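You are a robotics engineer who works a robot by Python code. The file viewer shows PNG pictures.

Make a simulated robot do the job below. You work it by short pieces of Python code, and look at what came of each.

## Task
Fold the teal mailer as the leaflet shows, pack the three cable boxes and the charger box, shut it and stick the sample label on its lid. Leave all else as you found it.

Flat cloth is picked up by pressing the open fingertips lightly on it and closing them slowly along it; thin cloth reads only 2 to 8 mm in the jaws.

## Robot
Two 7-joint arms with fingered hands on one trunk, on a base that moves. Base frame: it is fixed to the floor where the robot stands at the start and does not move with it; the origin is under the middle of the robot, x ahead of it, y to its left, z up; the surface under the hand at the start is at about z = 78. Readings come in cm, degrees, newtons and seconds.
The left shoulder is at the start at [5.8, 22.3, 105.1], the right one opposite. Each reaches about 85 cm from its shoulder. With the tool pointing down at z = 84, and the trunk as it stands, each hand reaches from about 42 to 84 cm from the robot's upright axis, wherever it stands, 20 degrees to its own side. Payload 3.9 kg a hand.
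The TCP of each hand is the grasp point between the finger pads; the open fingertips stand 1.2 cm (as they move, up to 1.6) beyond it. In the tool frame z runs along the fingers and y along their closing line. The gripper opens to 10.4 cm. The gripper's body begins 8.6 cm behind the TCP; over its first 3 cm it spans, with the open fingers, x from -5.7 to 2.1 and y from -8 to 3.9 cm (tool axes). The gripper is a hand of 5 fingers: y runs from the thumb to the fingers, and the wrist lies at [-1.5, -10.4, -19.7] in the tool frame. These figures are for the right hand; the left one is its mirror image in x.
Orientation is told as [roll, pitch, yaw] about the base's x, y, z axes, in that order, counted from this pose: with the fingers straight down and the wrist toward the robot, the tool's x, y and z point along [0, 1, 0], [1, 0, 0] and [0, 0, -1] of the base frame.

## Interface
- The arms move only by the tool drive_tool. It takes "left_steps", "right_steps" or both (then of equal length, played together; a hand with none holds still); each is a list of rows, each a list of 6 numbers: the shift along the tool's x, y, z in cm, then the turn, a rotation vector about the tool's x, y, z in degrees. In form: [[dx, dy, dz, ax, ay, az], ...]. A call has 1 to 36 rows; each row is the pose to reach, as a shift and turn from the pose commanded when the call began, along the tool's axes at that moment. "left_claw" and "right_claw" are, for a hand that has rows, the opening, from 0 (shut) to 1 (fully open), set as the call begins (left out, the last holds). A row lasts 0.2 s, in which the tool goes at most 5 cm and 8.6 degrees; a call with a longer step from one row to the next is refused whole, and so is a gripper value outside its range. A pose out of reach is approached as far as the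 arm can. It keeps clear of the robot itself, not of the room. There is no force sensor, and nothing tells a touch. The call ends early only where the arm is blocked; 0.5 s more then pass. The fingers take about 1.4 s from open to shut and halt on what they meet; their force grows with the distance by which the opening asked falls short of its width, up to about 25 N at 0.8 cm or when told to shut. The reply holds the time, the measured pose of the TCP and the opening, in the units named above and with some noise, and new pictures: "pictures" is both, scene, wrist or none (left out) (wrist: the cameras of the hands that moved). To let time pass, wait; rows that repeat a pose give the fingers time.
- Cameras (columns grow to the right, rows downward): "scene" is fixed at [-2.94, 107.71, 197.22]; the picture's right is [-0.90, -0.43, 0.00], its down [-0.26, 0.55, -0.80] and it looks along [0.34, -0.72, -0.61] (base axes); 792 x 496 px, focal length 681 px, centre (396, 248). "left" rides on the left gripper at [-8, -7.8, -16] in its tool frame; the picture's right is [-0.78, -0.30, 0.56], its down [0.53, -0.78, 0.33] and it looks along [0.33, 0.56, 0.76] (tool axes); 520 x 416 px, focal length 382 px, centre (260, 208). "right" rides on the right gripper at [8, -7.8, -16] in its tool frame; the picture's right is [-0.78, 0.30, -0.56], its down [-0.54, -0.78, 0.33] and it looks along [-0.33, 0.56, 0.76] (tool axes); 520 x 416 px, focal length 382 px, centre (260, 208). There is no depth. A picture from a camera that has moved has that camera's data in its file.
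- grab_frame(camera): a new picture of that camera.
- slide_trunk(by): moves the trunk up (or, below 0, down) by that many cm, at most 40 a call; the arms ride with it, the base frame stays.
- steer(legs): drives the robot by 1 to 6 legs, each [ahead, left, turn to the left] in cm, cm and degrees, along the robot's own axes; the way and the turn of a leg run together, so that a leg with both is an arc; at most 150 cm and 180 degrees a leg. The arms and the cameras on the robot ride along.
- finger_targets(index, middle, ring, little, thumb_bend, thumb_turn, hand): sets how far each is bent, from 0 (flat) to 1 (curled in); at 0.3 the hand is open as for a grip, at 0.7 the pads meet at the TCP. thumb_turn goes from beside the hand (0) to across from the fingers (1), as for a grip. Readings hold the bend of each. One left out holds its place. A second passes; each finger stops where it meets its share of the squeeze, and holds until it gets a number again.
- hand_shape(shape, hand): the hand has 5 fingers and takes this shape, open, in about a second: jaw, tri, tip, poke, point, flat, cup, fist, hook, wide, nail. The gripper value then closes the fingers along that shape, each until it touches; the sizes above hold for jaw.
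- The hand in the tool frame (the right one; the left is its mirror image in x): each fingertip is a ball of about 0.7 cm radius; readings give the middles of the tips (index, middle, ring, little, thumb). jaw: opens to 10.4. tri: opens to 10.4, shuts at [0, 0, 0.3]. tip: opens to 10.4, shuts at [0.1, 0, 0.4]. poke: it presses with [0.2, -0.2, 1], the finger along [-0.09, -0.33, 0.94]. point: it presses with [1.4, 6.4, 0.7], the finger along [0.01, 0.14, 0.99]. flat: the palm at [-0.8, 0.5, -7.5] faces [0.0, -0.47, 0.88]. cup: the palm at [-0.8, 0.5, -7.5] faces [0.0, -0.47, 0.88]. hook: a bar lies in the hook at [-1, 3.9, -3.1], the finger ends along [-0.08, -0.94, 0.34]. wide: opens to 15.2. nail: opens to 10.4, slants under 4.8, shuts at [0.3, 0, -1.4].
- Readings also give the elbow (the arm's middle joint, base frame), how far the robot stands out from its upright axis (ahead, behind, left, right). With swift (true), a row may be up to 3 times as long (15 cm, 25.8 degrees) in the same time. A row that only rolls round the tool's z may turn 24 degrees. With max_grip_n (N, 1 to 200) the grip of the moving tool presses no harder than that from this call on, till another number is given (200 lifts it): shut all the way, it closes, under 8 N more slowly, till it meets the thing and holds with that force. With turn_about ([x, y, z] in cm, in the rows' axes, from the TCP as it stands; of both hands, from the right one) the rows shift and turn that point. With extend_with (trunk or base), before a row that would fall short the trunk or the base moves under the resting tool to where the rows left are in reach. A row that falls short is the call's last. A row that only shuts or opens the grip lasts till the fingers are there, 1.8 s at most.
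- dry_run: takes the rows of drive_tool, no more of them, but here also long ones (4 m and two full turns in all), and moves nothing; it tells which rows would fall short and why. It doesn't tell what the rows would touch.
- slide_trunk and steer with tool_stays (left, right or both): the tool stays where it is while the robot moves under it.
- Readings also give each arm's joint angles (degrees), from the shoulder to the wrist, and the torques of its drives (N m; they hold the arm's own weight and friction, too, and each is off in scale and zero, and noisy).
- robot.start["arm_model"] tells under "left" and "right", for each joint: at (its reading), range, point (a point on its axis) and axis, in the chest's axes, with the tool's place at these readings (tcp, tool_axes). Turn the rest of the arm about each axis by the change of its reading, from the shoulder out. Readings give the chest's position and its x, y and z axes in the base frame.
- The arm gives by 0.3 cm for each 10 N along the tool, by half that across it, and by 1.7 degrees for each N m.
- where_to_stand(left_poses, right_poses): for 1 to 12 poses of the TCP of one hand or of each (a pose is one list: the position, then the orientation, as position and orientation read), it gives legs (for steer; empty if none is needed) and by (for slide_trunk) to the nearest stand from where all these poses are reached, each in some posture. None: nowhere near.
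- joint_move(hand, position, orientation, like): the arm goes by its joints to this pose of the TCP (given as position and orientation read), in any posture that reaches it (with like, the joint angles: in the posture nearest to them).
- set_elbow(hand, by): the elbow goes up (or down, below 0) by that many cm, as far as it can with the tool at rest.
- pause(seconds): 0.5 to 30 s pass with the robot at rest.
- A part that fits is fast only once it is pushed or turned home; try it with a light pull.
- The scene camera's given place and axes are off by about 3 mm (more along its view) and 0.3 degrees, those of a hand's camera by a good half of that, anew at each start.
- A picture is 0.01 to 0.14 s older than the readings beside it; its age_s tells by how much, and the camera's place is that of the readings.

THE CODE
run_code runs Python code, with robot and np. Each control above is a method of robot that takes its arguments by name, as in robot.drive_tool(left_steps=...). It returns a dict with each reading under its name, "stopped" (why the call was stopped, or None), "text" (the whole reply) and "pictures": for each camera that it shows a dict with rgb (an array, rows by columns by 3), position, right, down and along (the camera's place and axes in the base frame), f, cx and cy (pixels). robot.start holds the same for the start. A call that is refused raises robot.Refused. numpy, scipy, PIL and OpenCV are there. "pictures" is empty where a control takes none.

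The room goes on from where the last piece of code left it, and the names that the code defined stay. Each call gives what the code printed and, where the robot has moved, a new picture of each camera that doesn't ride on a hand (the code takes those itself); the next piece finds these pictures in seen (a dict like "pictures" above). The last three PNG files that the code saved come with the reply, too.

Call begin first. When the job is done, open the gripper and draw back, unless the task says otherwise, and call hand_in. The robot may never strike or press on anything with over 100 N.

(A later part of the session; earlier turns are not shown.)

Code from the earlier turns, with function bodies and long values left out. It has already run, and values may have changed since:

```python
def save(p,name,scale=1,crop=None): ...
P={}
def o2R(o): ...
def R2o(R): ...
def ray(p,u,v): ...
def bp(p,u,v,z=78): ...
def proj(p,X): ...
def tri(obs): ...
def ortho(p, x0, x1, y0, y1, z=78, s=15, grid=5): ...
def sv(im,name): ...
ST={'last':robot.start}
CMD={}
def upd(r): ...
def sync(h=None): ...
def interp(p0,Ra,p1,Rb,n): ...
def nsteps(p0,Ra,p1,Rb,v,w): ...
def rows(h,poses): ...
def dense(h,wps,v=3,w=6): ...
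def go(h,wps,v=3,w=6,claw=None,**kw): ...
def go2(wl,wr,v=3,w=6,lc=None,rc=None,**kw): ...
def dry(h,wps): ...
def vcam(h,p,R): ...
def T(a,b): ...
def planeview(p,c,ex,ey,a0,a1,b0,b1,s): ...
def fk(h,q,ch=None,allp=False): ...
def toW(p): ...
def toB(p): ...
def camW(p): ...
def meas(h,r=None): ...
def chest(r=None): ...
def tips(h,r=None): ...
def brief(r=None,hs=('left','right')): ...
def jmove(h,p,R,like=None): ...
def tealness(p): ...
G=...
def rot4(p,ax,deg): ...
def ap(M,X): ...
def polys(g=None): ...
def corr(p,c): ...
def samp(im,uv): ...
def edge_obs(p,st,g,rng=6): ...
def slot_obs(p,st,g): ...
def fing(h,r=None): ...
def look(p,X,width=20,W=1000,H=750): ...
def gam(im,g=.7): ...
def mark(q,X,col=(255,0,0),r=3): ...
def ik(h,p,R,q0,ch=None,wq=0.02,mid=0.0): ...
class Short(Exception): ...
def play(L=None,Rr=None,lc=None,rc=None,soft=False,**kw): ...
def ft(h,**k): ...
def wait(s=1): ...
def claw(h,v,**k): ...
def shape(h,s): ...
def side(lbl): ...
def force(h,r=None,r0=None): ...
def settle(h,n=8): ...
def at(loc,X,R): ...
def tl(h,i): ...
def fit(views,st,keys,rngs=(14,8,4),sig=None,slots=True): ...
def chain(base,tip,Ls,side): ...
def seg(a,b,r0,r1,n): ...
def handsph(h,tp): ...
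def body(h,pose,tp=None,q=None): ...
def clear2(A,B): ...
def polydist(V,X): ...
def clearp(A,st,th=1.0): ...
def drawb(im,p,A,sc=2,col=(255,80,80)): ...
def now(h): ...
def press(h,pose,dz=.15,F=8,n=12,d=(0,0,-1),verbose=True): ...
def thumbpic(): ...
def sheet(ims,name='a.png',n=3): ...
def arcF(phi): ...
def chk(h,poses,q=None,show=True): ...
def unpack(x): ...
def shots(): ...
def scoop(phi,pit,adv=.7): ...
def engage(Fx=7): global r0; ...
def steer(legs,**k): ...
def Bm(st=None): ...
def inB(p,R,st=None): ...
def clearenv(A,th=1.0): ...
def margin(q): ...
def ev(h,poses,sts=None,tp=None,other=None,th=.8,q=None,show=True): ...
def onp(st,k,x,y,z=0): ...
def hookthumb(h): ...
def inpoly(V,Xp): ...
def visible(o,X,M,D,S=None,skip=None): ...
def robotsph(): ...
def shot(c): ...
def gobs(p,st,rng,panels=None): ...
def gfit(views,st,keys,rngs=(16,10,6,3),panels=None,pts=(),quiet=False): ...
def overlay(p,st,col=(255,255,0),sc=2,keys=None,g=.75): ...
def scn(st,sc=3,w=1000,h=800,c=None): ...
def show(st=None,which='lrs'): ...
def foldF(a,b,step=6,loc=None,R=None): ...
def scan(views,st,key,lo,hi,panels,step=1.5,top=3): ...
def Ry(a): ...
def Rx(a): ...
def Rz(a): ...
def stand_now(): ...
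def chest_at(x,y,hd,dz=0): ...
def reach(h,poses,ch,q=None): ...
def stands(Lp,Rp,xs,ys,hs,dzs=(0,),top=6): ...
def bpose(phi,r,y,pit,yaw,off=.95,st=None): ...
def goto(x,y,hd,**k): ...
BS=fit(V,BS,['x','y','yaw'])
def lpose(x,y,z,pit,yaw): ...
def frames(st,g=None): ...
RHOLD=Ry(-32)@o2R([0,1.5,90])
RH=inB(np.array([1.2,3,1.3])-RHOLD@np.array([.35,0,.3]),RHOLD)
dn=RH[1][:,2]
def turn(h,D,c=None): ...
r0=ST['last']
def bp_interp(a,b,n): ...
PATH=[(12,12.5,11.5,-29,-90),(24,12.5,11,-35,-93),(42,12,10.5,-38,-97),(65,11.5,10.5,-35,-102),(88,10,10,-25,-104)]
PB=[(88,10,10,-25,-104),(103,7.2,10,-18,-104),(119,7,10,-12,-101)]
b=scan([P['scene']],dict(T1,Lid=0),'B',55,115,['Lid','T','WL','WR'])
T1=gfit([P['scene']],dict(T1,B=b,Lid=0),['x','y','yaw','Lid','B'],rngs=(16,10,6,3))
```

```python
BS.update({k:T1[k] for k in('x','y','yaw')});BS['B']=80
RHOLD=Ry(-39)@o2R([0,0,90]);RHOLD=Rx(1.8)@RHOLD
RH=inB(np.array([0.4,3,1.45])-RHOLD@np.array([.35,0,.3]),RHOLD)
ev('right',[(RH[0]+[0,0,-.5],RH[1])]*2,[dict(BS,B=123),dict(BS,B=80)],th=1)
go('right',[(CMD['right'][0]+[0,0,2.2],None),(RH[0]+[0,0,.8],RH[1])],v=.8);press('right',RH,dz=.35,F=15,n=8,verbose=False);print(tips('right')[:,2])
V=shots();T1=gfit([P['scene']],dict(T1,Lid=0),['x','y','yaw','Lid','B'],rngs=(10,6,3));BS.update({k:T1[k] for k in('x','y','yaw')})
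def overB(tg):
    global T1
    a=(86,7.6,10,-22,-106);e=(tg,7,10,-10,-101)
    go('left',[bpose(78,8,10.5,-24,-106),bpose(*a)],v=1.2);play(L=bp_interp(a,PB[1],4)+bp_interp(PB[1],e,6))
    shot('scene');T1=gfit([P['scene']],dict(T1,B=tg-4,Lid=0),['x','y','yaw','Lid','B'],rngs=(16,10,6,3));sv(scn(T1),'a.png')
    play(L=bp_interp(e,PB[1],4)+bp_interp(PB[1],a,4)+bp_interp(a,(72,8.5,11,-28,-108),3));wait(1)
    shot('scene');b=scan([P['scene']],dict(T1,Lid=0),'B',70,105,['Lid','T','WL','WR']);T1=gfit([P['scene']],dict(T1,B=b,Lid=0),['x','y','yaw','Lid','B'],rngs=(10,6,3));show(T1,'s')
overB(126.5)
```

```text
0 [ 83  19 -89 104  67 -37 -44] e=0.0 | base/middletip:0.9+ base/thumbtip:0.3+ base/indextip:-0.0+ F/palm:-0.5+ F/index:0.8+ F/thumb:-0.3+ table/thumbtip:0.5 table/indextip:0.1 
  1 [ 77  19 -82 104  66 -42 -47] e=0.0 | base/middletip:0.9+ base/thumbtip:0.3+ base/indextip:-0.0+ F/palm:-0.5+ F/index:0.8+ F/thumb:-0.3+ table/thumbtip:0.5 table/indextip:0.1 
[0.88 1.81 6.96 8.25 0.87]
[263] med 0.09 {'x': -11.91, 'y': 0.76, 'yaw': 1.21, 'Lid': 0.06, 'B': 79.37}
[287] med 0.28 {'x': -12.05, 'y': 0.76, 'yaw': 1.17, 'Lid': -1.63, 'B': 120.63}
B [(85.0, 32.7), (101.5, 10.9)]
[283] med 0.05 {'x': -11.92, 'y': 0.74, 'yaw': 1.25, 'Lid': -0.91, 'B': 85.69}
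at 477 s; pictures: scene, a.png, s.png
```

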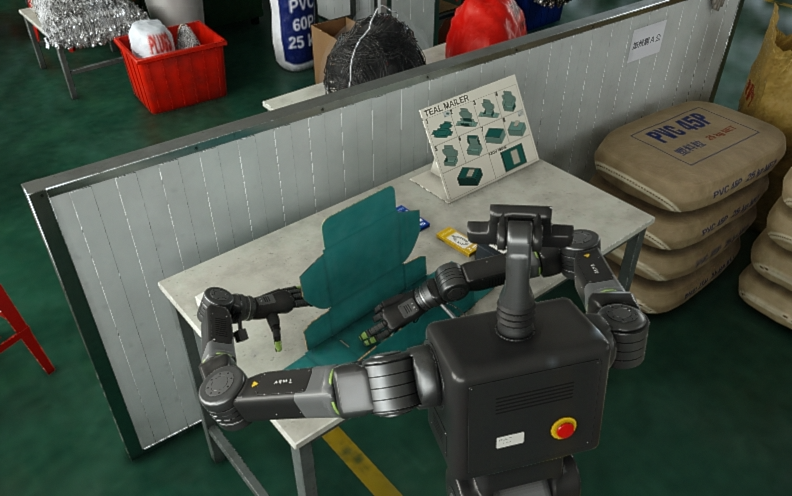

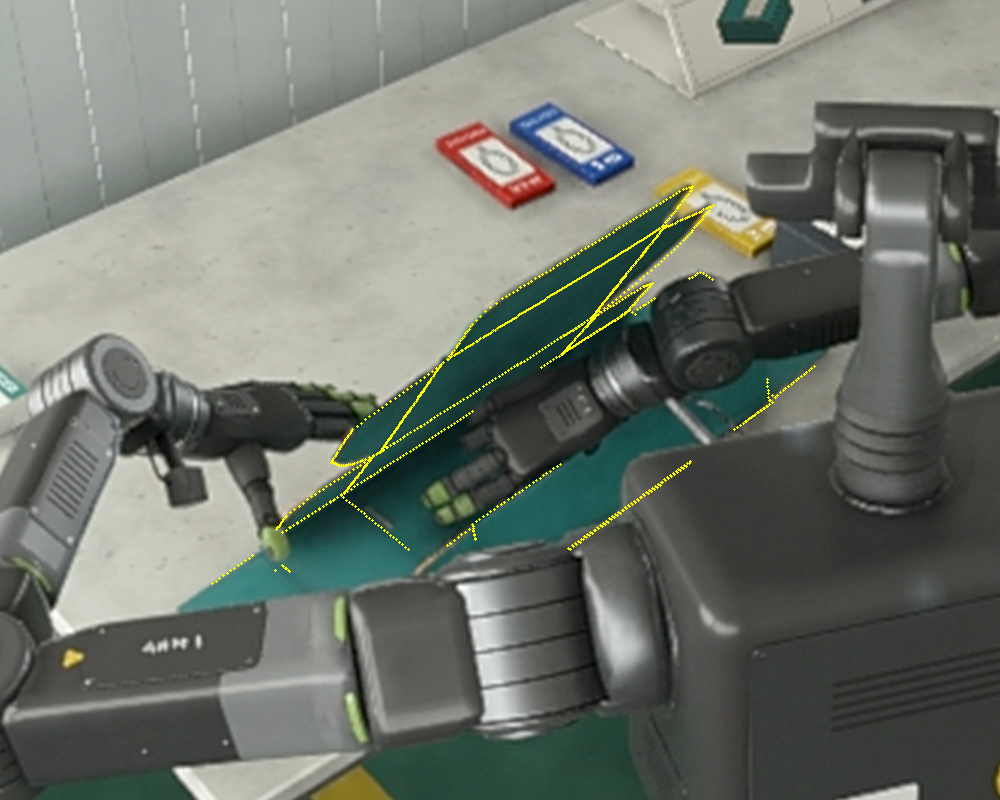

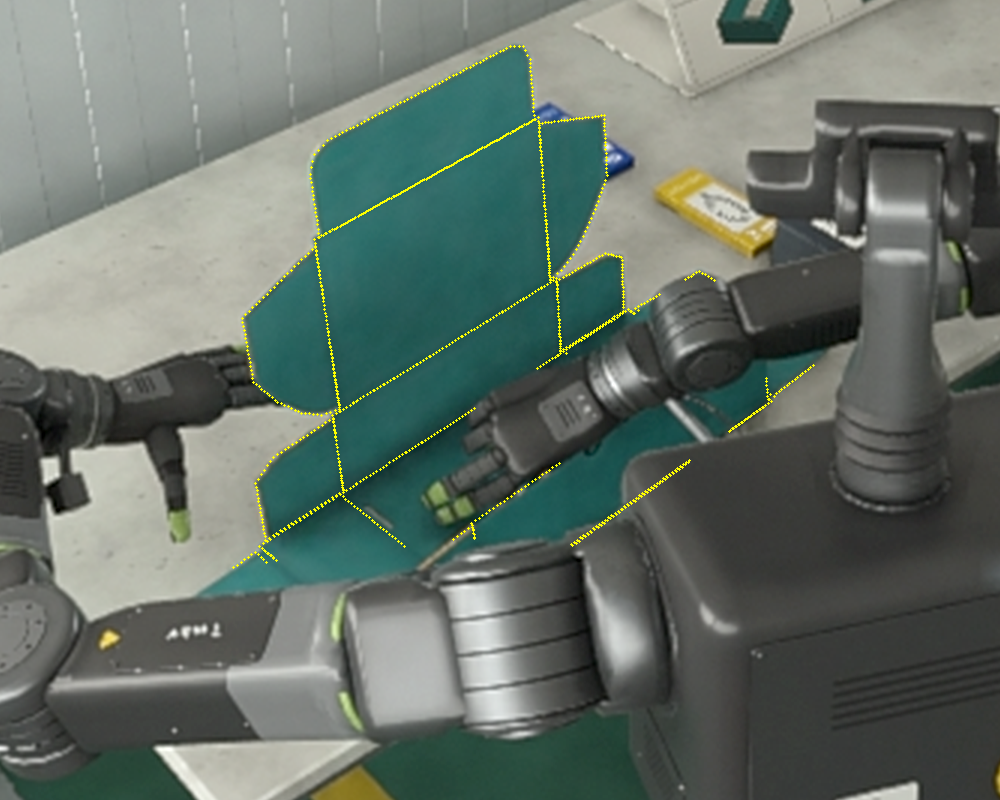

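```python
overB(130.5);BS.update({k:T1[k] for k in('x','y','yaw')});BS['B']=T1['B']+T1['Lid']*.7;print(BS)
```

```text
[318] med 0.58 {'x': -11.97, 'y': 0.9, 'yaw': 0.63, 'Lid': -8.29, 'B': 129.54}
B [(89.5, 32.7), (80.5, 15.0), (104.5, 11.7)]
[278] med 0.08 {'x': -11.94, 'y': 0.75, 'yaw': 1.21, 'Lid': -0.74, 'B': 89.47}
{'x': -11.94, 'y': 0.75, 'yaw': 1.21, 'z': 0.19, 'F': 101, 'FL': 0, 'FR': 0, 'B': 88.952}
at 485 s; pictures: scene, a.png, s.png
```

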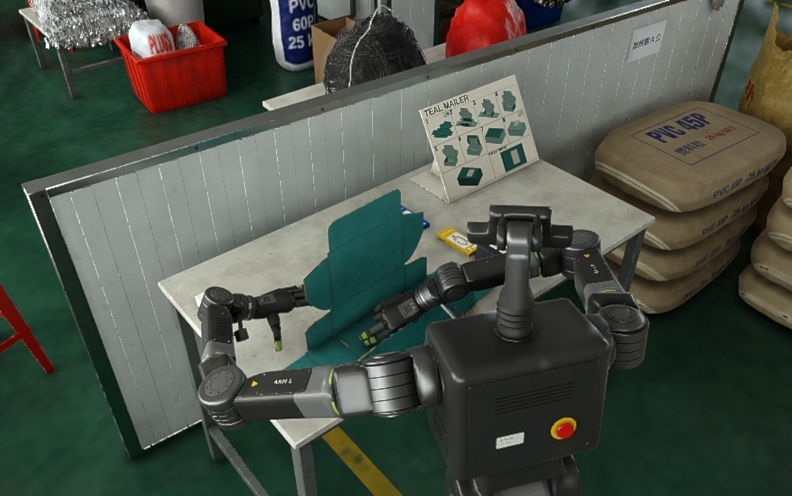

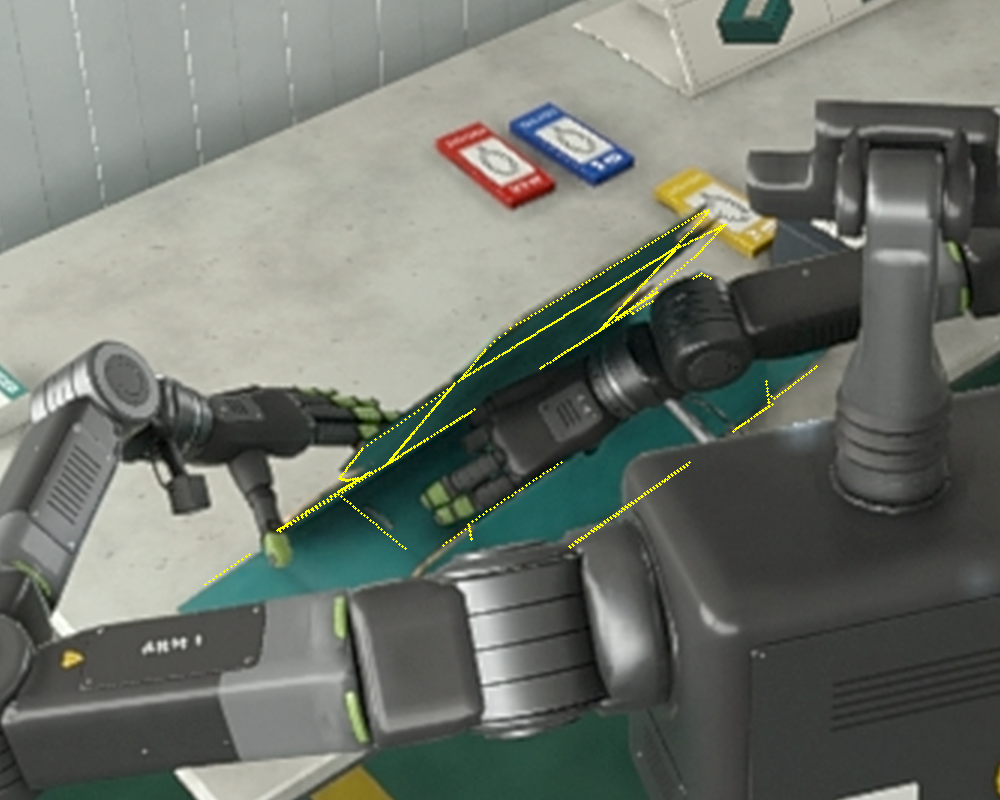

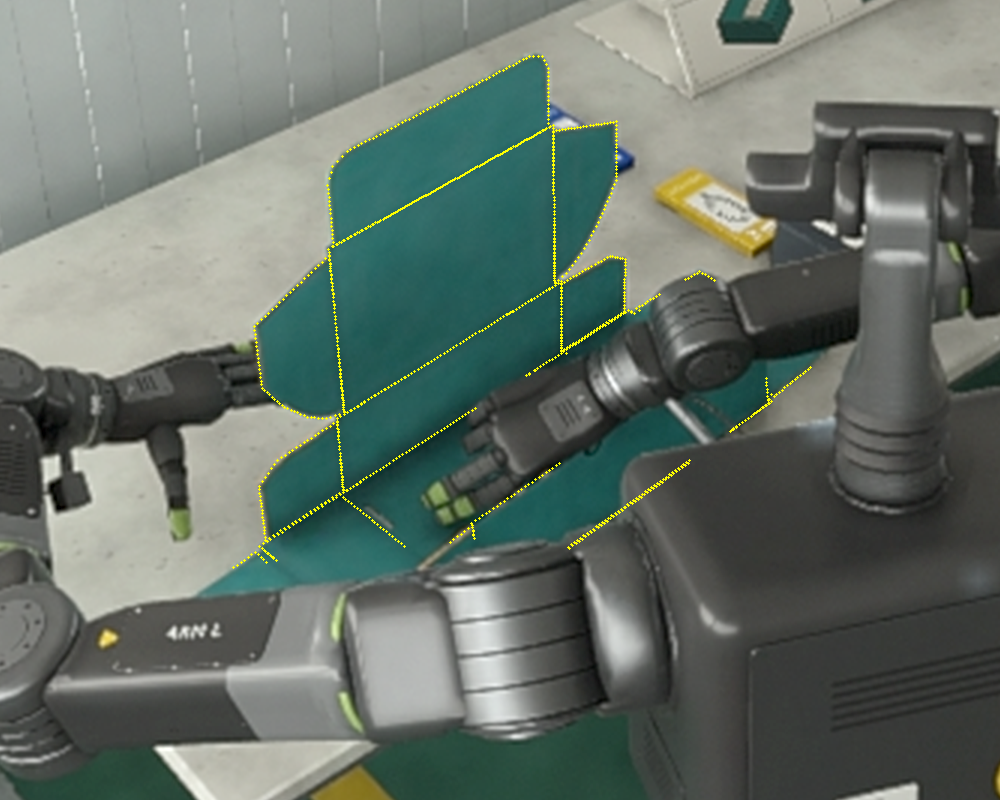

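```python
c,R=CMD['left'];WL_=[(c+[2,12,4],R),(c+[-6,14,14],o2R([0,-15,-80])),((-24,22,22),o2R([0,0,-50]))]
c,R=CMD['right'];WR_=[(c+[.8,0,3],R),(c+[0,-2,12],Ry(-25)@o2R([0,0,85])),((-23,-12,22),o2R([0,0,45]))]
ev('left',WL_,BS,th=2);ev('right',WR_,BS,th=1)
go2(WL_[:2],WR_[:2],v=1.5);shape('left','poke');go2(WL_[2:],WR_[2:],v=2.5);brief()
```

```text
0 [ 55  64 -32  54 131 -99 -92] e=0.0 |   
  1 [ 59 105 -50 102 145 -60 -66] e=0.0 |   
  2 [ 58 122  -7 144 122 -57  28] e=6.6 |   
  0 [ 85  19 -88 103  70 -37 -45] e=0.0 |   
  1 [ 92  17 -75  99  88 -58 -41] e=0.0 |   
  2 [101  41 -65 113 101 -77   2] e=0.0 |   
STOPPED None ['left hand out of reach, approached as far as the arm can: row 8 (row 8: joint 4 at its end (1 is at the shoulder); short by 1.4 cm and 2.0 degrees)']
t=491.9 
 l p=[-18.7   24.59  20.58] o=[ -1.   -3.5 -57.5] op=0.00 err=[ 5.3   2.59 -1.42] aerr=8.4 j=[ 53 134 -29 144 134 -39 -11] el=[-43  57  44]
 r p=[-20.75  -9.2   20.02] o=[-4.9 -1.9 53.1] op=10.16 err=[ 2.25  2.8  -1.98] aerr=9.6 j=[116  39 -88 112 107 -58  -8] el=[-50 -39  35]
Traceback (most recent call last):
  File "code73", line 5, in <module>
    go2(WL_[:2],WR_[:2],v=1.5);shape('left','poke');go2(WL_[2:],WR_[2:],v=2.5);brief()
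                                                    ~~~^^^^^^^^^^^^^^^^^^^^^^^
  File "code3", line 60, in go2
    return play(L,Rr,lc,rc,**kw)
  File "code17", line 19, in play
    if not soft: raise Short()
                 ^^^^^^^^^^^^^
Short
at 492 s; pictures: scene
```

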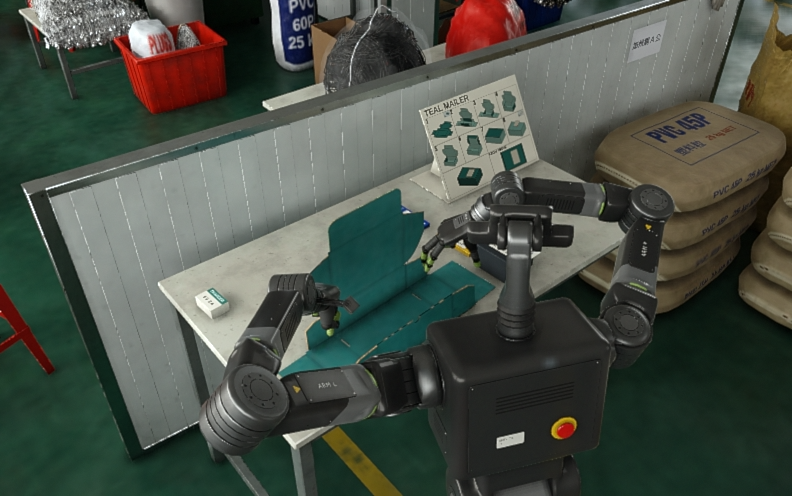

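```python
upd(robot.set_elbow(hand='left',by=-12));sync();brief()
steer([[0,0,14]],tool_stays='both');goto(-65,0,0,tool_stays='both');brief()
```

```text
t=493.3 
 l p=[-18.69  24.65  20.56] o=[ -1.   -3.5 -57.5] op=0.00 err=[0. 0. 0.] aerr=0.0 j=[ 80 113 -40 144 116 -61   8] el=[-38  61  33]
 r p=[-20.74  -9.21  20.02] o=[-5.  -1.9 53.2] op=10.16 err=[0. 0. 0.] aerr=0.0 j=[117  39 -88 112 107 -58  -8] el=[-49 -39  35]
robot at [-58.14  11.94   0.  ] -13.599999999999998
robot at [-64.77   0.49   0.  ] -0.5
t=502.8 
 l p=[-18.56  24.36  20.49] o=[ -1.1  -3.9 -57.8] op=0.00 err=[0. 0. 0.] aerr=0.0 j=[ 76  62 -38 109 101 -84 -12] el=[-43  51  23]
 r p=[-20.81  -9.54  19.99] o=[-4.6 -1.7 52.9] op=10.16 err=[0. 0. 0.] aerr=0.0 j=[120  51 -91 122  92 -61  21] el=[-39 -47  36]
at 503 s; pictures: scene
```

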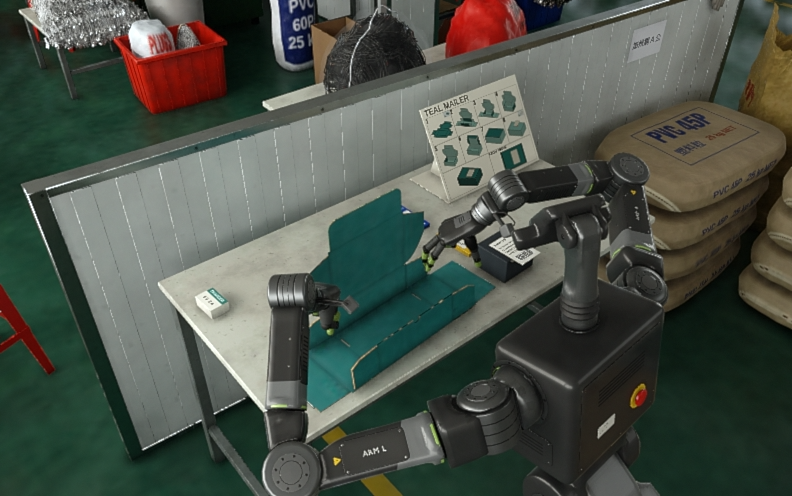

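```python
def idxshape(h):
    shape(h,'poke');settle(h);ft(h,index=0);settle(h);fing(h)
idxshape('right');shape('left','tri');claw('left',1);settle('left');IDX=np.array(ST['last']['right_fingertips']);IR=IDX[0]
V=shots();BS['F']=scan(V,BS,'F',80,110,['F','FL','FR']);BS=gfit(V,BS,['x','y','yaw','F','B','FL','FR','BL','BR'],rngs=(10,6,3));show(BS,'lr')
MIR=np.array([-1,1,1])
def hold(h,x,y,yaw,lean=0,z=1.35):
    R=Ry(-lean)@o2R([0,0,yaw]);return inB(np.array([x,y,z])-R@np.array([0,0,.3]),R)
HL=hold('left',1.5,5,-88);LH=body('left',HL);ev('left',[HL],BS,th=1.5)
RF=Rz(BS['yaw'])@o2R([0,10,45])
sts=[dict(BS,F=a) for a in (103,85,70,55)];ev('right',[at(IR,onp(s,'F',-15.3,-7,.8),RF) for s in sts],sts,other=LH)
```

```text
right fingers op 8.63 bend [0.0, 0.93, 0.95, 0.96, 1.0, 1.0] tips [[1.21, 9.6, -2.43], [-0.93, -0.39, -4.71], [-2.53, -0.67, -5.48], [-3.74, -0.87, -6.14], [0.61, -0.4, -4.1]]
F [(99.5, 27.0), (80.0, 14.6)]
[222, 189, 349] med 0.48 {'x': -12.07, 'y': 0.51, 'yaw': 1.25, 'F': 100.04, 'B': 88.7, 'FL': 0.06, 'FR': -1.04, 'BL': 2.5, 'BR': 0.94}
  0 [ 73  26 -59  81  87 -75 -42] e=0.0 | base/middletip:0.3+ base/thumbtip:0.5+ base/indextip:0.4+ table/middletip:0.5 table/thumbtip:0.7 table/indextip:0.6 
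  0 [ 97  57 -89 127  77 -65  26] e=0.0 | F/index:-0.1+ F/indextip:-0.1+  (7.9, 'indextip', 'index')
  1 [ 91  59 -81 131  76 -70  28] e=0.0 | F/index:0.4+ F/indextip:0.1+  (9.6, 'indextip', 'index')
  2 [ 87  60 -77 135  74 -72  29] e=0.0 | F/indextip:0.1+  (11.1, 'indextip', 'index')
  3 [ 83  61 -75 138  72 -73  31] e=0.0 | F/indextip:0.1+  (12.5, 'indextip', 'index')
at 517 s; pictures: scene, l.png, r.png
```

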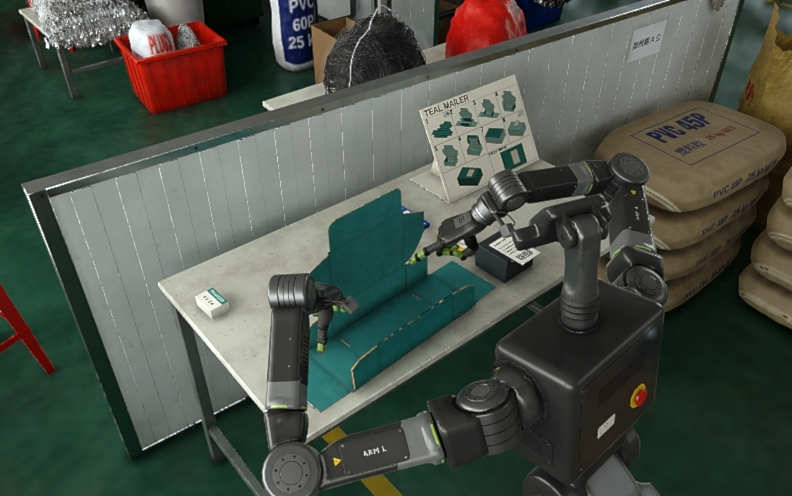

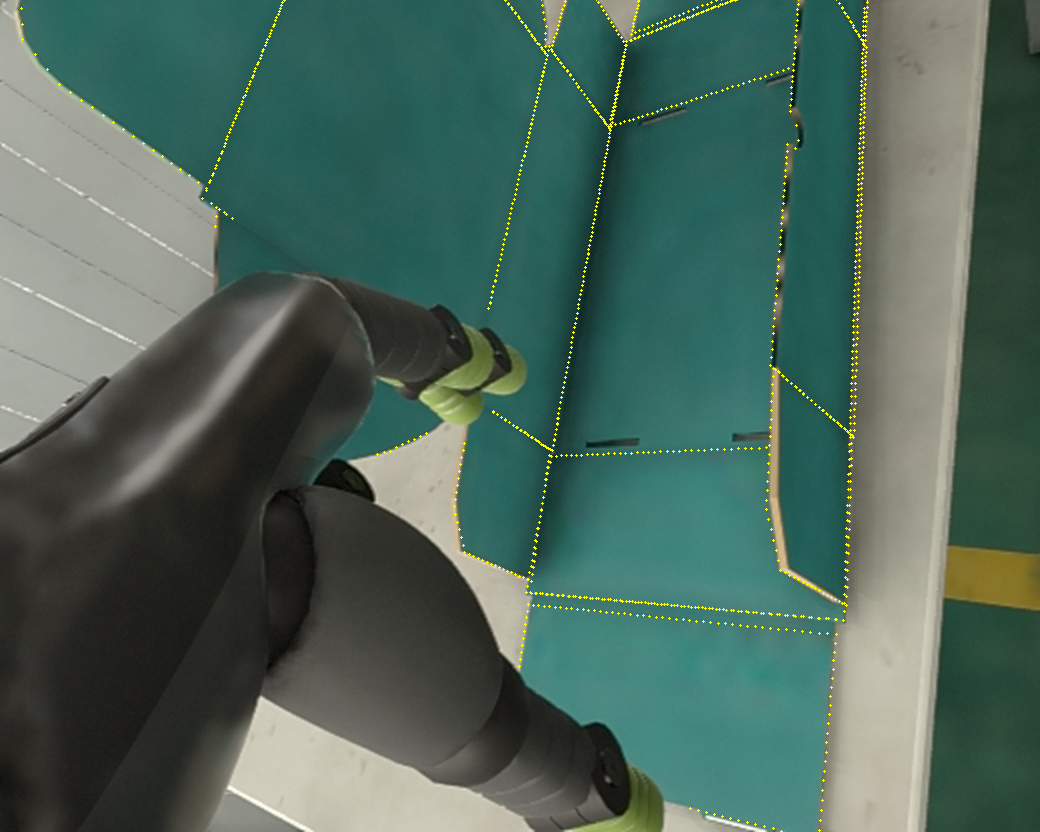

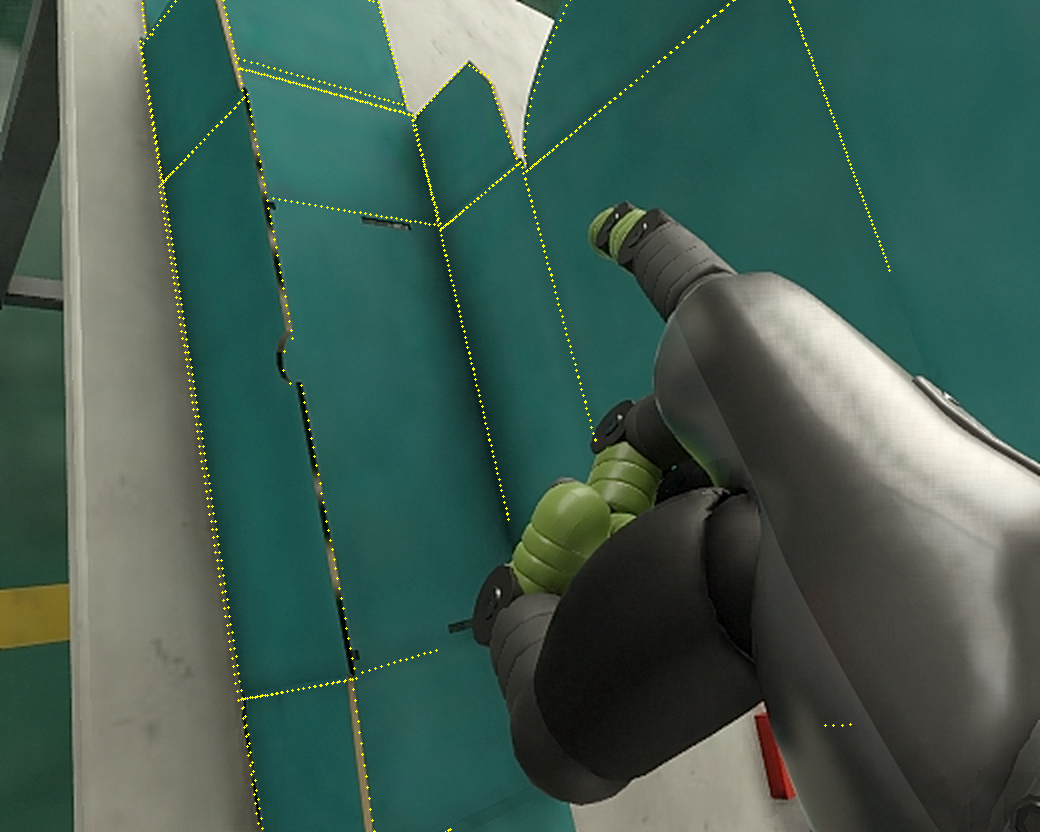

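```python
for k in ['FL','FR','BL','BR']: BS[k]=0
HL=hold('left',1.5,4,-88)
go2([(HL[0]+[-1,0,14],HL[1]),(HL[0]+[0,0,1],HL[1])],[at(IR,onp(dict(BS,F=100),'F',-23,-7,1.5),RF),at(IR,onp(dict(BS,F=100),'F',-19,-7,1.5),RF)],v=2)
print(press('left',HL,dz=.4,F=14,verbose=False),tips('left')[:,2])
def arc(h,key,panel,a,b,loc,Rf,tip,step=6,st=None,**k):
    n=max(1,int(np.ceil(abs(b-a)/step)));st=st or BS
    po=[at(tip,onp(dict(st,**{key:x}),panel,*(loc(x) if callable(loc) else loc)),Rf(x) if callable(Rf) else Rf) for x in np.linspace(a,b,n+1)[1:]]
    return play(L=po,**k) if h=='left' else play(Rr=po,**k)
def unF(tg):
    go('right',[at(IR,onp(dict(BS,F=BS['F']),'F',-15.3,-6,1.4),RF)],v=1)
    arc('right','F','F',BS['F'],tg,(-15.3,-6,.8),RF,IR);V=shots();f=gfit(V,dict(BS,F=tg+3),['x','y','yaw','F'],rngs=(10,6,3))
    arc('right','F','F',tg,104,(-15.3,-6,1.2),RF,IR,step=8);V=shots();BS['F']=scan(V,BS,'F',75,104,['F','FL','FR'],step=1)
    BS.update(gfit(V,BS,['x','y','yaw','F'],rngs=(6,3)))
unF(62)
```

```text
[-2.27  1.64 19.49] [1.09 0.96 6.74 7.33 0.87]
[51, 33, 349] med 0.21 {'x': -11.94, 'y': 0.4, 'yaw': 0.98, 'F': 67.0}
F [(99.0, 25.2), (78.0, 11.9), (82.0, 11.7)]
[55, 45, 320] med 0.46 {'x': -12.04, 'y': 0.43, 'yaw': 1.26, 'F': 99.14}
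at 531 s; pictures: scene
```

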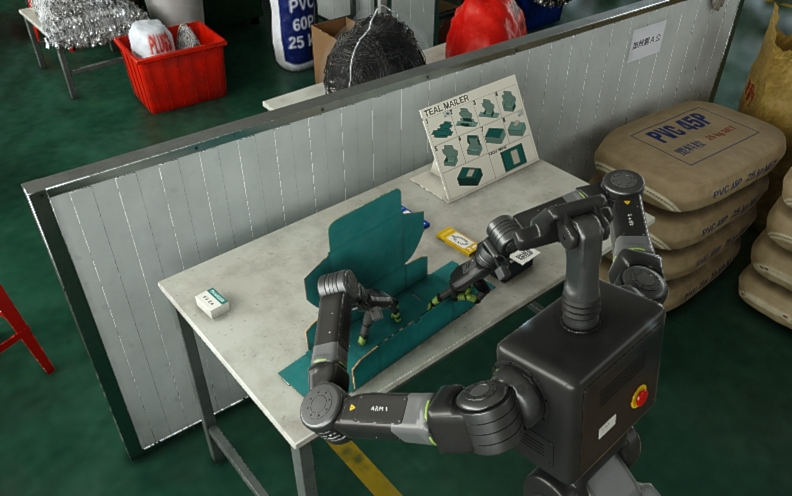

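```python
unF(51)
```

```text
[49, 46, 347] med 0.46 {'x': -11.87, 'y': 0.39, 'yaw': 0.95, 'F': 49.45}
F [(97.0, 16.6), (103.0, 16.3), (75.0, 15.0)]
[47, 38, 302] med 0.06 {'x': -11.96, 'y': 0.4, 'yaw': 1.36, 'F': 97.51}
at 539 s; pictures: scene
```

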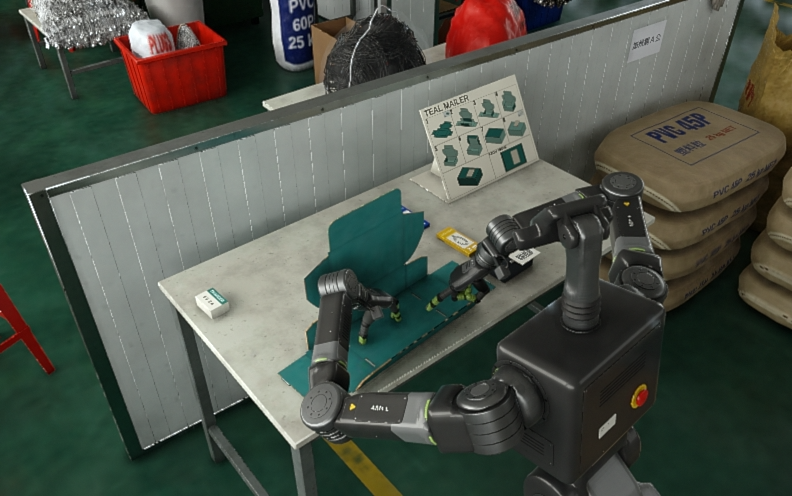

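```python
V=shots();f=scan(V,BS,'F',45,104,['F','FL','FR'],step=1);BS=gfit(V,dict(BS,F=f),['x','y','yaw','F'],rngs=(6,3));show(BS,'rs')
```

```text
F [(66.0, 30.6), (55.0, 25.8), (104.0, 16.6)]
[48, 25, 297] med 0.17 {'x': -11.89, 'y': 0.39, 'yaw': 1.15, 'F': 65.95}
at 542 s; pictures: r.png, s.png
```

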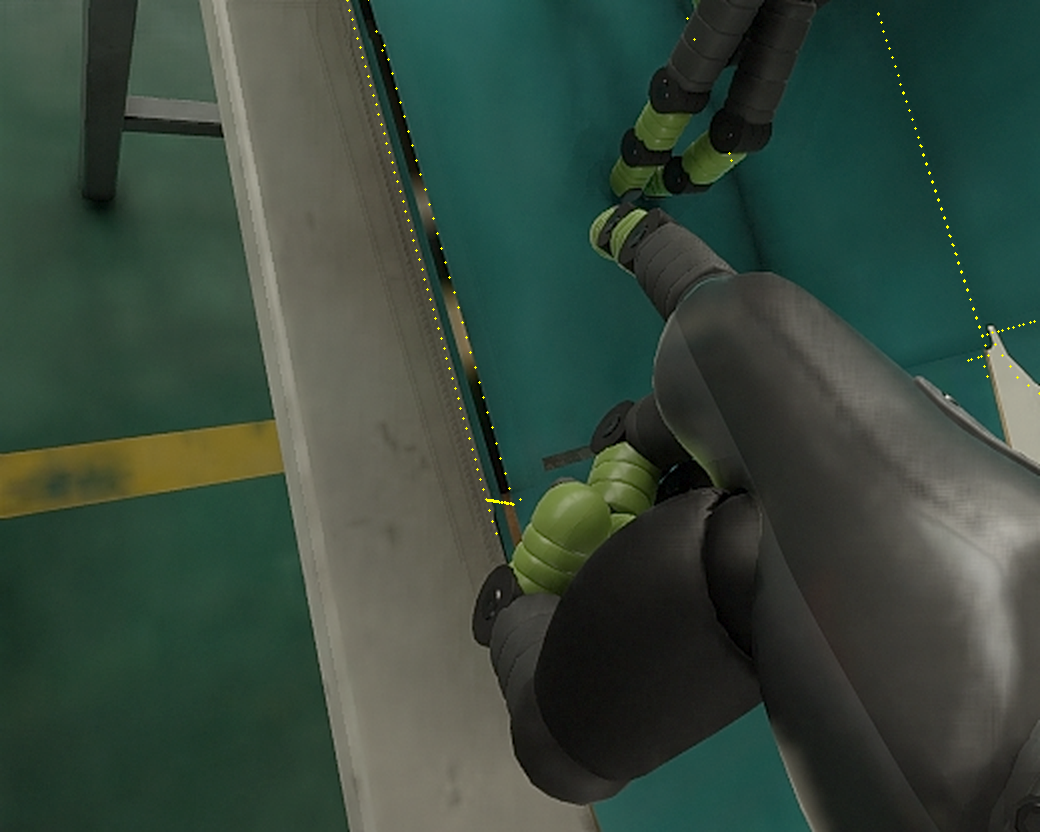

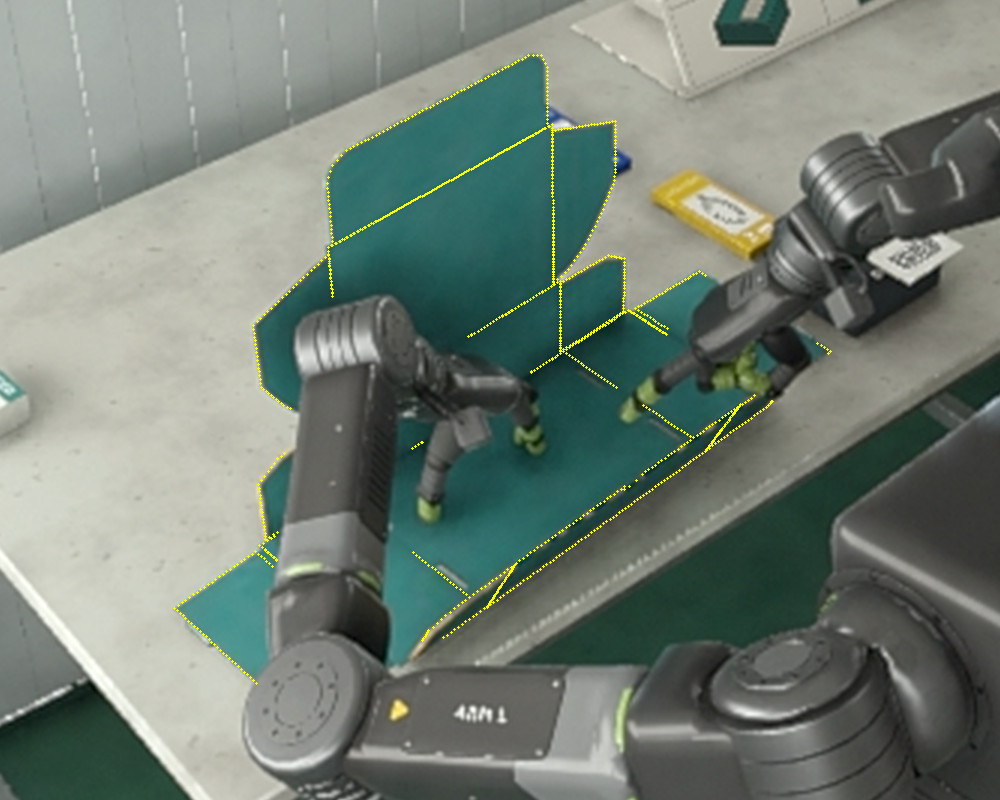

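```python
print(clearp(now('right'),BS,2.5))
c=CMD['right'][0];go('right',[(c+[1,0,5],None)],v=.8);wait(1)
V=shots();f=scan(V,BS,'F',45,110,['F','FL','FR'],step=1);BS=gfit(V,dict(BS,F=f),['x','y','yaw','F'],rngs=(6,3));wait(10)
V=shots();f=scan(V,BS,'F',45,110,['F','FL','FR'],step=1);print(gfit(V,BS,['B','Lid'],rngs=(6,3))['B'])
```

```text
F/middle:1.4+ F/thumbtip:1.4+ F/middletip:1.4+ FR/thumbtip:1.6+ FR/ringtip:2.3+ FR/middle:1.3+ FR/middletip:1.3+ FR/ring:2.2+
F [(64.0, 28.7), (56.0, 25.7), (45.0, 13.5)]
[51, 66, 321] med 0.30 {'x': -11.95, 'y': 0.41, 'yaw': 1.08, 'F': 63.23}
F [(64.0, 28.2), (57.0, 24.9), (45.0, 13.2)]
[42, 67, 319] med 0.37 {'B': 87.85, 'Lid': 1.02}
87.85
at 560 s; pictures: scene
```

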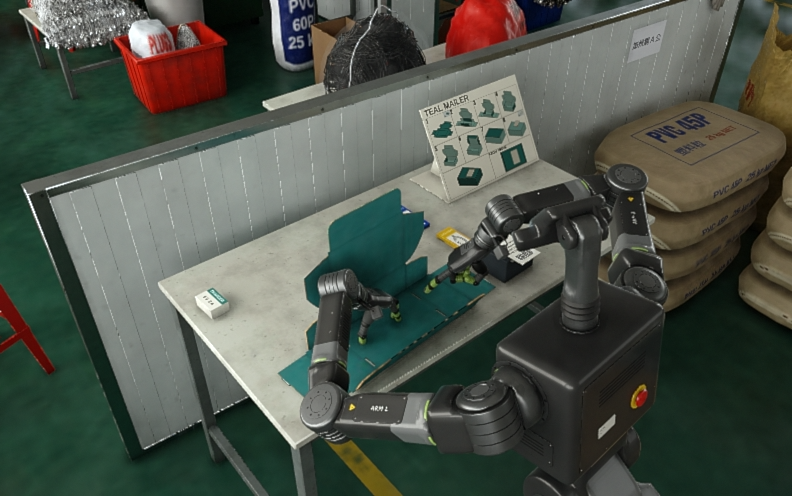

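```python
BS['F']=64;RG=Rz(BS['yaw'])@o2R([0,-25,50]);LG=(-15.5,-5,-.95)
sts=[dict(BS,F=a) for a in (62,90,110,128)]
pre=[at(IR,onp(dict(BS,F=58),'F',-21,-5,-1),RG),at(IR,onp(dict(BS,F=58),'F',*LG),RG)]
ev('right',pre+[at(IR,onp(s,'F',*LG),RG) for s in sts],[BS,BS]+sts,other=now('left'))
```

```text
0 [ 68  81 -89 144  18 -25  50] e=5.2 |   (15.5, 'indextip', 'palm')
  1 [ 56  74 -82 139  14 -22  48] e=0.0 | F/index:0.6- F/indextip:0.6-  (12.4, 'indextip', 'index')
  2 [ 51  74 -76 139  20 -22  43] e=0.0 | F/index:-0.0- F/indextip:-0.0-  (12.1, 'indextip', 'index')
  3 [ 55  71 -73 135  34 -23  33] e=0.0 | F/index:0.7- F/indextip:0.2-  (9.2, 'indextip', 'index')
  4 [ 56  68 -71 130  42 -23  25] e=0.0 | F/indextip:0.2-  (6.9, 'indextip', 'index')
  5 [ 55  65 -69 126  48 -23  19] e=0.0 | F/ring:0.4- F/indextip:0.3- FR/little:0.7- FR/ring:0.4-  (5.0, 'indextip', 'index')
at 560 s; pictures: none, as the robot has not moved
```

```python
RG0=Rz(BS['yaw'])@o2R([0,-25,56]);RG1=Rz(BS['yaw'])@o2R([0,-22,42])
pre=[at(IR,onp(BS,'F',-20,-3,1.5),Rz(BS['yaw'])@o2R([0,-12,56])),at(IR,onp(BS,'F',-18.2,-3,-1.2),RG0),at(IR,onp(BS,'F',-15.6,-3,-1.6),RG0)]
Rf=lambda x: interp(np.zeros(3),RG0,np.zeros(3),RG1,20)[int(np.clip((x-64)/50*20,0,19))][1]
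LG=(-15.5,-3.5,-.95)
w,m=ev('right',pre+[at(IR,onp(s,'F',*LG),Rf(s['F'])) for s in sts],[BS]*3+sts,other=now('left'));assert w<.3
go('right',pre,v=1.2)
def overF(tg):
    arc('right','F','F',BS['F']-5,tg,LG,Rf,IR,step=5);V=shots();f=scan(V,BS,'F',tg-14,tg+4,['F','FL','FR'],step=1)
    arc('right','F','F',tg,74,LG,Rf,IR,step=8);V=shots();BS['F']=scan(V,BS,'F',70,104,['F','FL','FR'],step=1)
    BS.update(gfit(V,BS,['x','y','yaw','F'],rngs=(6,3)));print(clearp(now('right'),BS,1.5))
overF(125);show(BS,'r')
```

```text
0 [ 88  69 -86 140  66 -41  21] e=0.0 |   (11.4, 'indextip', 'palm')
  1 [ 61  73 -80 140  37 -22  29] e=0.0 |   (12.9, 'indextip', 'palm')
  2 [ 53  70 -75 136  37 -21  25] e=0.0 | F/little:0.6- F/index:0.5- F/indextip:0.6- FR/little:0.6-  (12.2, 'indextip', 'index')
  3 [ 50  71 -71 136  40 -21  22] e=0.0 | F/little:0.3- F/index:-0.1- F/ring:0.6- F/indextip:-0.1- FR/little:0.0- FR/ring:0.7-  (11.8, 'indextip', 'index')
  4 [ 45  66 -61 137  35 -33  30] e=0.0 | F/index:0.7- F/indextip:0.2-  (8.7, 'indextip', 'index')
  5 [ 43  60 -56 137  31 -42  35] e=0.0 | F/indextip:0.2-  (6.4, 'indextip', 'index')
  6 [ 43  58 -55 133  32 -42  32] e=0.0 | F/indextip:0.3-  (4.4, 'indextip', 'index')
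F [(122.0, 23.5), (113.0, 17.9)]
F [(83.0, 26.7), (70.0, 14.0), (104.0, 11.2)]
[49, 76, 329] med 0.25 {'x': -12.0, 'y': 0.43, 'yaw': 1.35, 'F': 82.96}
at 573 s; pictures: scene, r.png
```

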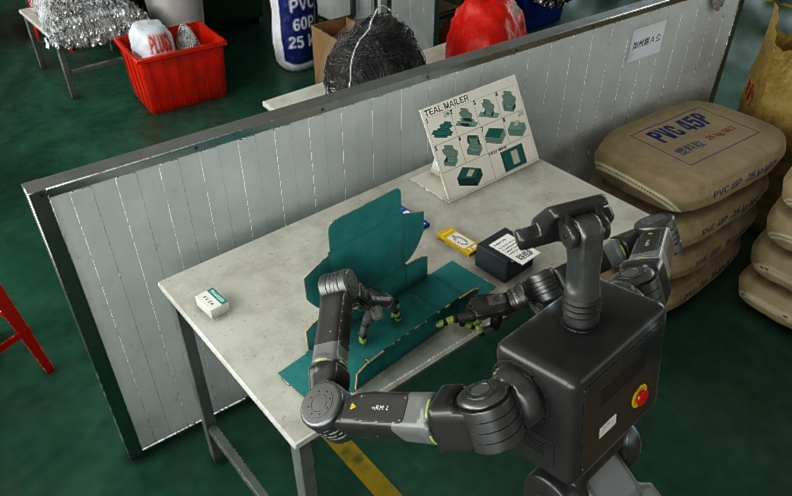

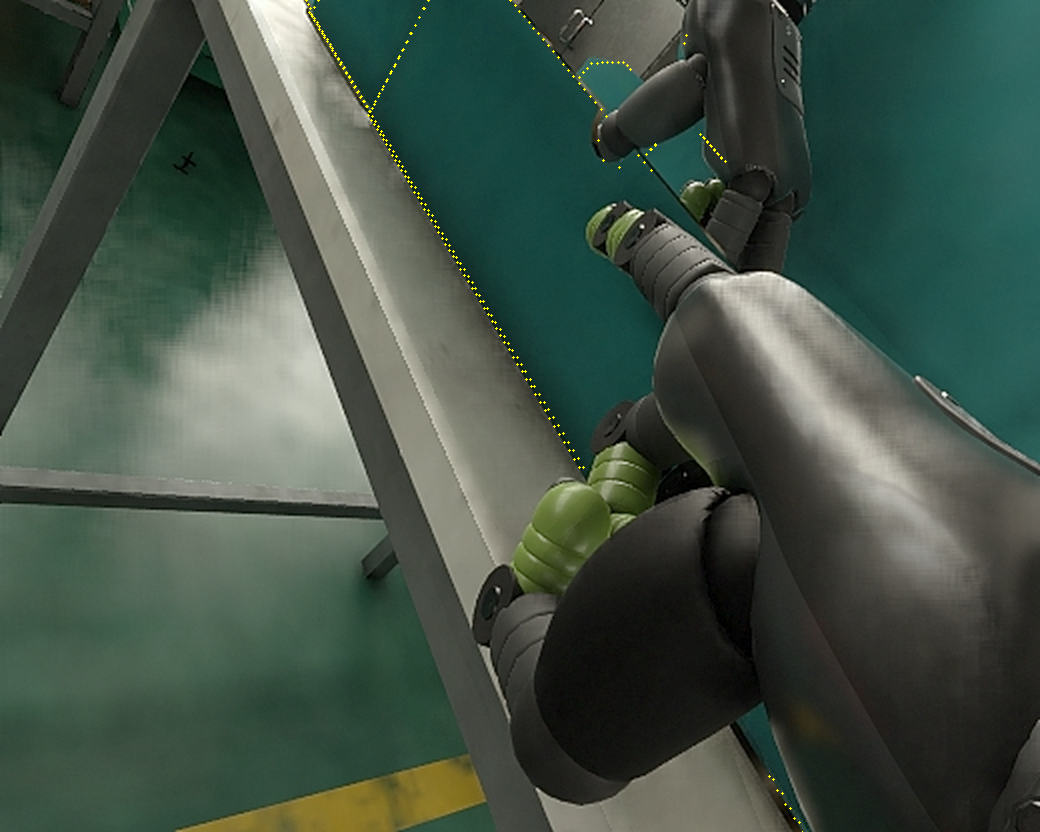

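```python
overF(131)
def earpose(h,k,a,r=6.6,z=4.5,off=.95,pit=-5,yaw=45,st=None):
    s=1 if k[1]=='L' else -1;sx=1 if k[0]=='B' else -1;st=dict(st or BS,**{k:a});tip=IR*(MIR if h=='left' else 1)
    return at(tip,onp(st,k,sx*(G['a']+z),s*(G['wb']+r),-off),Rz(st['yaw'])@o2R([0,pit,-s*yaw]))
def earF(h,k,a,**kw): return earpose(h,k,a,pit=np.interp(a,[0,130],[-12,-5]),yaw=np.interp(a,[0,60,130],[42,65,100]),**kw)
def earB(h,k,a,**kw): return earpose(h,k,a,pit=np.interp(a,[0,130],[-12,-5]),yaw=np.interp(a,[0,60,130],[100,85,65]),**kw)
A_=[0,30,60,90,110,130]
print('FR');ev('right',[earF('right','FR',a) for a in A_],[dict(BS,FR=a) for a in A_],other=now('left'))
print('BR');ev('right',[earB('right','BR',a) for a in A_],[dict(BS,BR=a,FR=90) for a in A_],other=now('left'))
```

```text
F [(129.0, 22.2)]
F [(97.0, 24.5), (70.0, 13.2)]
[55, 76, 313] med 0.46 {'x': -11.97, 'y': 0.4, 'yaw': 1.51, 'F': 97.53}

FR
  0 [ 76  90 -90 130  78 -23  -4] e=0.0 | FR/index:0.7- FR/indextip:0.1-  (18.0, 'indextip', 'index')
  1 [ 69  81 -76 115 105 -35 -36] e=0.0 | FR/index:0.8- FR/indextip:0.1- printer/palm:0.8 printer/wrist:0.5 (16.1, 'indextip', 'index')
  2 [ 64  68 -63 101 109 -51 -49] e=0.0 | FR/index:0.8- FR/indextip:0.1- printer/wrist:0.6 (13.3, 'indextip', 'index')
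  3 [ 65  53 -56  86 107 -70 -61] e=0.0 | FR/index:0.7- FR/indextip:0.1-  (9.9, 'indextip', 'index')
  4 [ 68  44 -54  78 105 -80 -68] e=0.0 | FR/index:0.6- FR/indextip:0.1-  (7.7, 'indextip', 'index')
  5 [ 71  37 -55  71 104 -87 -75] e=0.0 | FR/index:0.5- FR/indextip:0.2-  (5.9, 'indextip', 'index')
BR
  0 [  91   17 -140    2    7  100   63] e=4.7 | BR/index:0.5- BR/indextip:0.3-  (16.9, 'indextip', 'middle')
  1 [  86   10 -114    2  -19  112   65] e=13.6 | BR/index:0.6- BR/indextip:0.2-  (15.5, 'indextip', 'middle')
  2 [ -58  -22  -66    2  -50   52 -172] e=135.3 | BR/index:0.7- BR/indextip:0.2- printer/thumb:-0.1 (13.1, 'indextip', 'middle')
  3 [  61   38  -35   74  -89   83 -172] e=23.9 | BR/index:0.7- BR/indextip:0.1-  (9.9, 'indextip', 'middle')
  4 [  60   43  -40   85  -90   75 -172] e=19.5 | BR/index:0.6- BR/indextip:0.1-  (7.6, 'indextip', 'middle')
  5 [  65   47  -53   92  -90   65 -172] e=15.2 | BR/index:0.5- BR/indextip:0.1-  (5.5, 'indextip', 'middle')
at 584 s; pictures: scene
```

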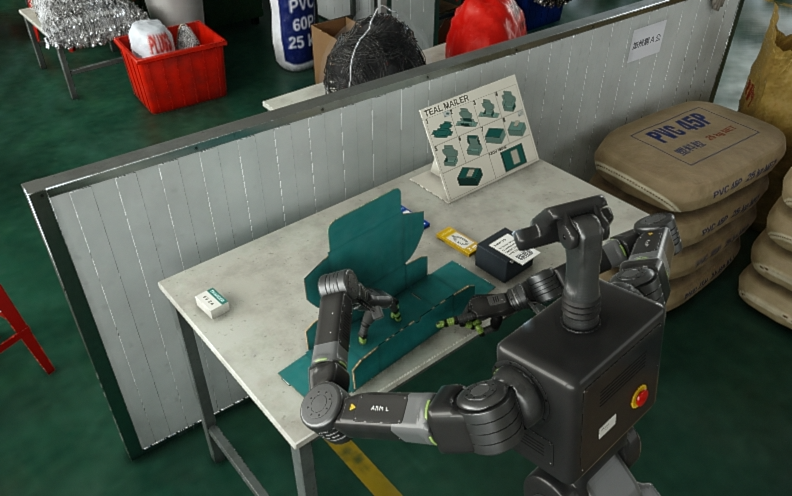

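```python
RF=Rz(BS['yaw'])@o2R([0,10,45])
W=[at(IR,onp(dict(BS,F=80),'F',-21,-4,-1),Rz(BS['yaw'])@o2R([0,-5,50])),at(IR,onp(BS,'F',-21,-6,1.5),RF),at(IR,onp(BS,'F',-15.5,-6,1.5),RF)]
w,m=ev('right',W,BS,other=now('left'));go('right',W,v=1.5)
def unF(tg):
    arc('right','F','F',BS['F']+4,tg,(-15.5,-6,.8),RF,IR,step=4);V=shots();scan(V,BS,'F',tg-5,tg+14,['F','FL','FR'],step=1)
    arc('right','F','F',tg,tg+14,lambda x:(-15.5-(x-tg)/14*.5,-6,.8),RF,IR,step=3);print(clearp(now('right'),dict(BS,F=tg+14),1.5))
    go('right',[(CMD['right'][0]+[.8,0,5],None)],v=.6);wait(.5)
    V=shots();BS['F']=scan(V,BS,'F',70,104,['F','FL','FR'],step=1);BS.update(gfit(V,BS,['x','y','yaw','F'],rngs=(6,3)))
unF(77)
```

```text
0 [ 93  66 -84 141  70 -54  29] e=0.0 |   (11.3, 'indextip', 'palm')
  1 [ 98  54 -78 124  84 -75  24] e=0.0 |   (7.2, 'indextip', 'palm')
  2 [ 88  55 -78 126  75 -71  25] e=0.0 | F/middle:0.8- F/ring:0.6- FR/ring:0.8-  (6.4, 'indextip', 'index')
F [(76.0, 26.9)]
F/index:0.6+ F/indextip:-0.1+
F [(85.0, 25.9), (97.0, 13.1), (70.0, 12.3)]
[49, 73, 355] med 0.49 {'x': -12.01, 'y': 0.43, 'yaw': 1.49, 'F': 84.65}
at 598 s; pictures: scene
```

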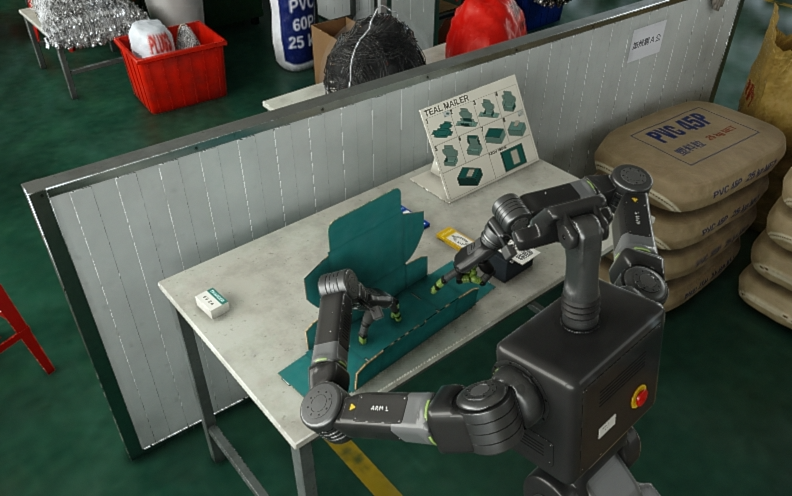

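```python
W=[at(IR,onp(BS,'F',-20,-3.5,-1.6),Rz(BS['yaw'])@o2R([0,-8,50])),at(IR,onp(BS,'F',-15.5,-3.5,-1.8),Rf(85))]
w,m=ev('right',W,BS,other=now('left'));go('right',W,v=1.5)
def nudgeF(tg):
    arc('right','F','F',BS['F']-5,tg,LG,Rf,IR,step=3);V=shots();scan(V,BS,'F',tg-10,tg+6,['F','FL','FR'],step=1)
    arc('right','F','F',tg,78,LG,Rf,IR,step=3);V=shots();BS['F']=scan(V,BS,'F',70,104,['F','FL','FR'],step=1)
nudgeF(93);nudgeF(104)
```

```text
0 [ 90  67 -85 141  64 -50  30] e=0.0 |   (10.7, 'indextip', 'palm')
  1 [ 59  70 -78 138  26 -27  41] e=0.0 |   (10.2, 'indextip', 'index')
F [(94.0, 25.8)]
F [(94.0, 25.3), (70.0, 14.0)]
F [(105.0, 26.1)]
F [(97.0, 24.2), (70.0, 13.8)]
at 617 s; pictures: scene
```

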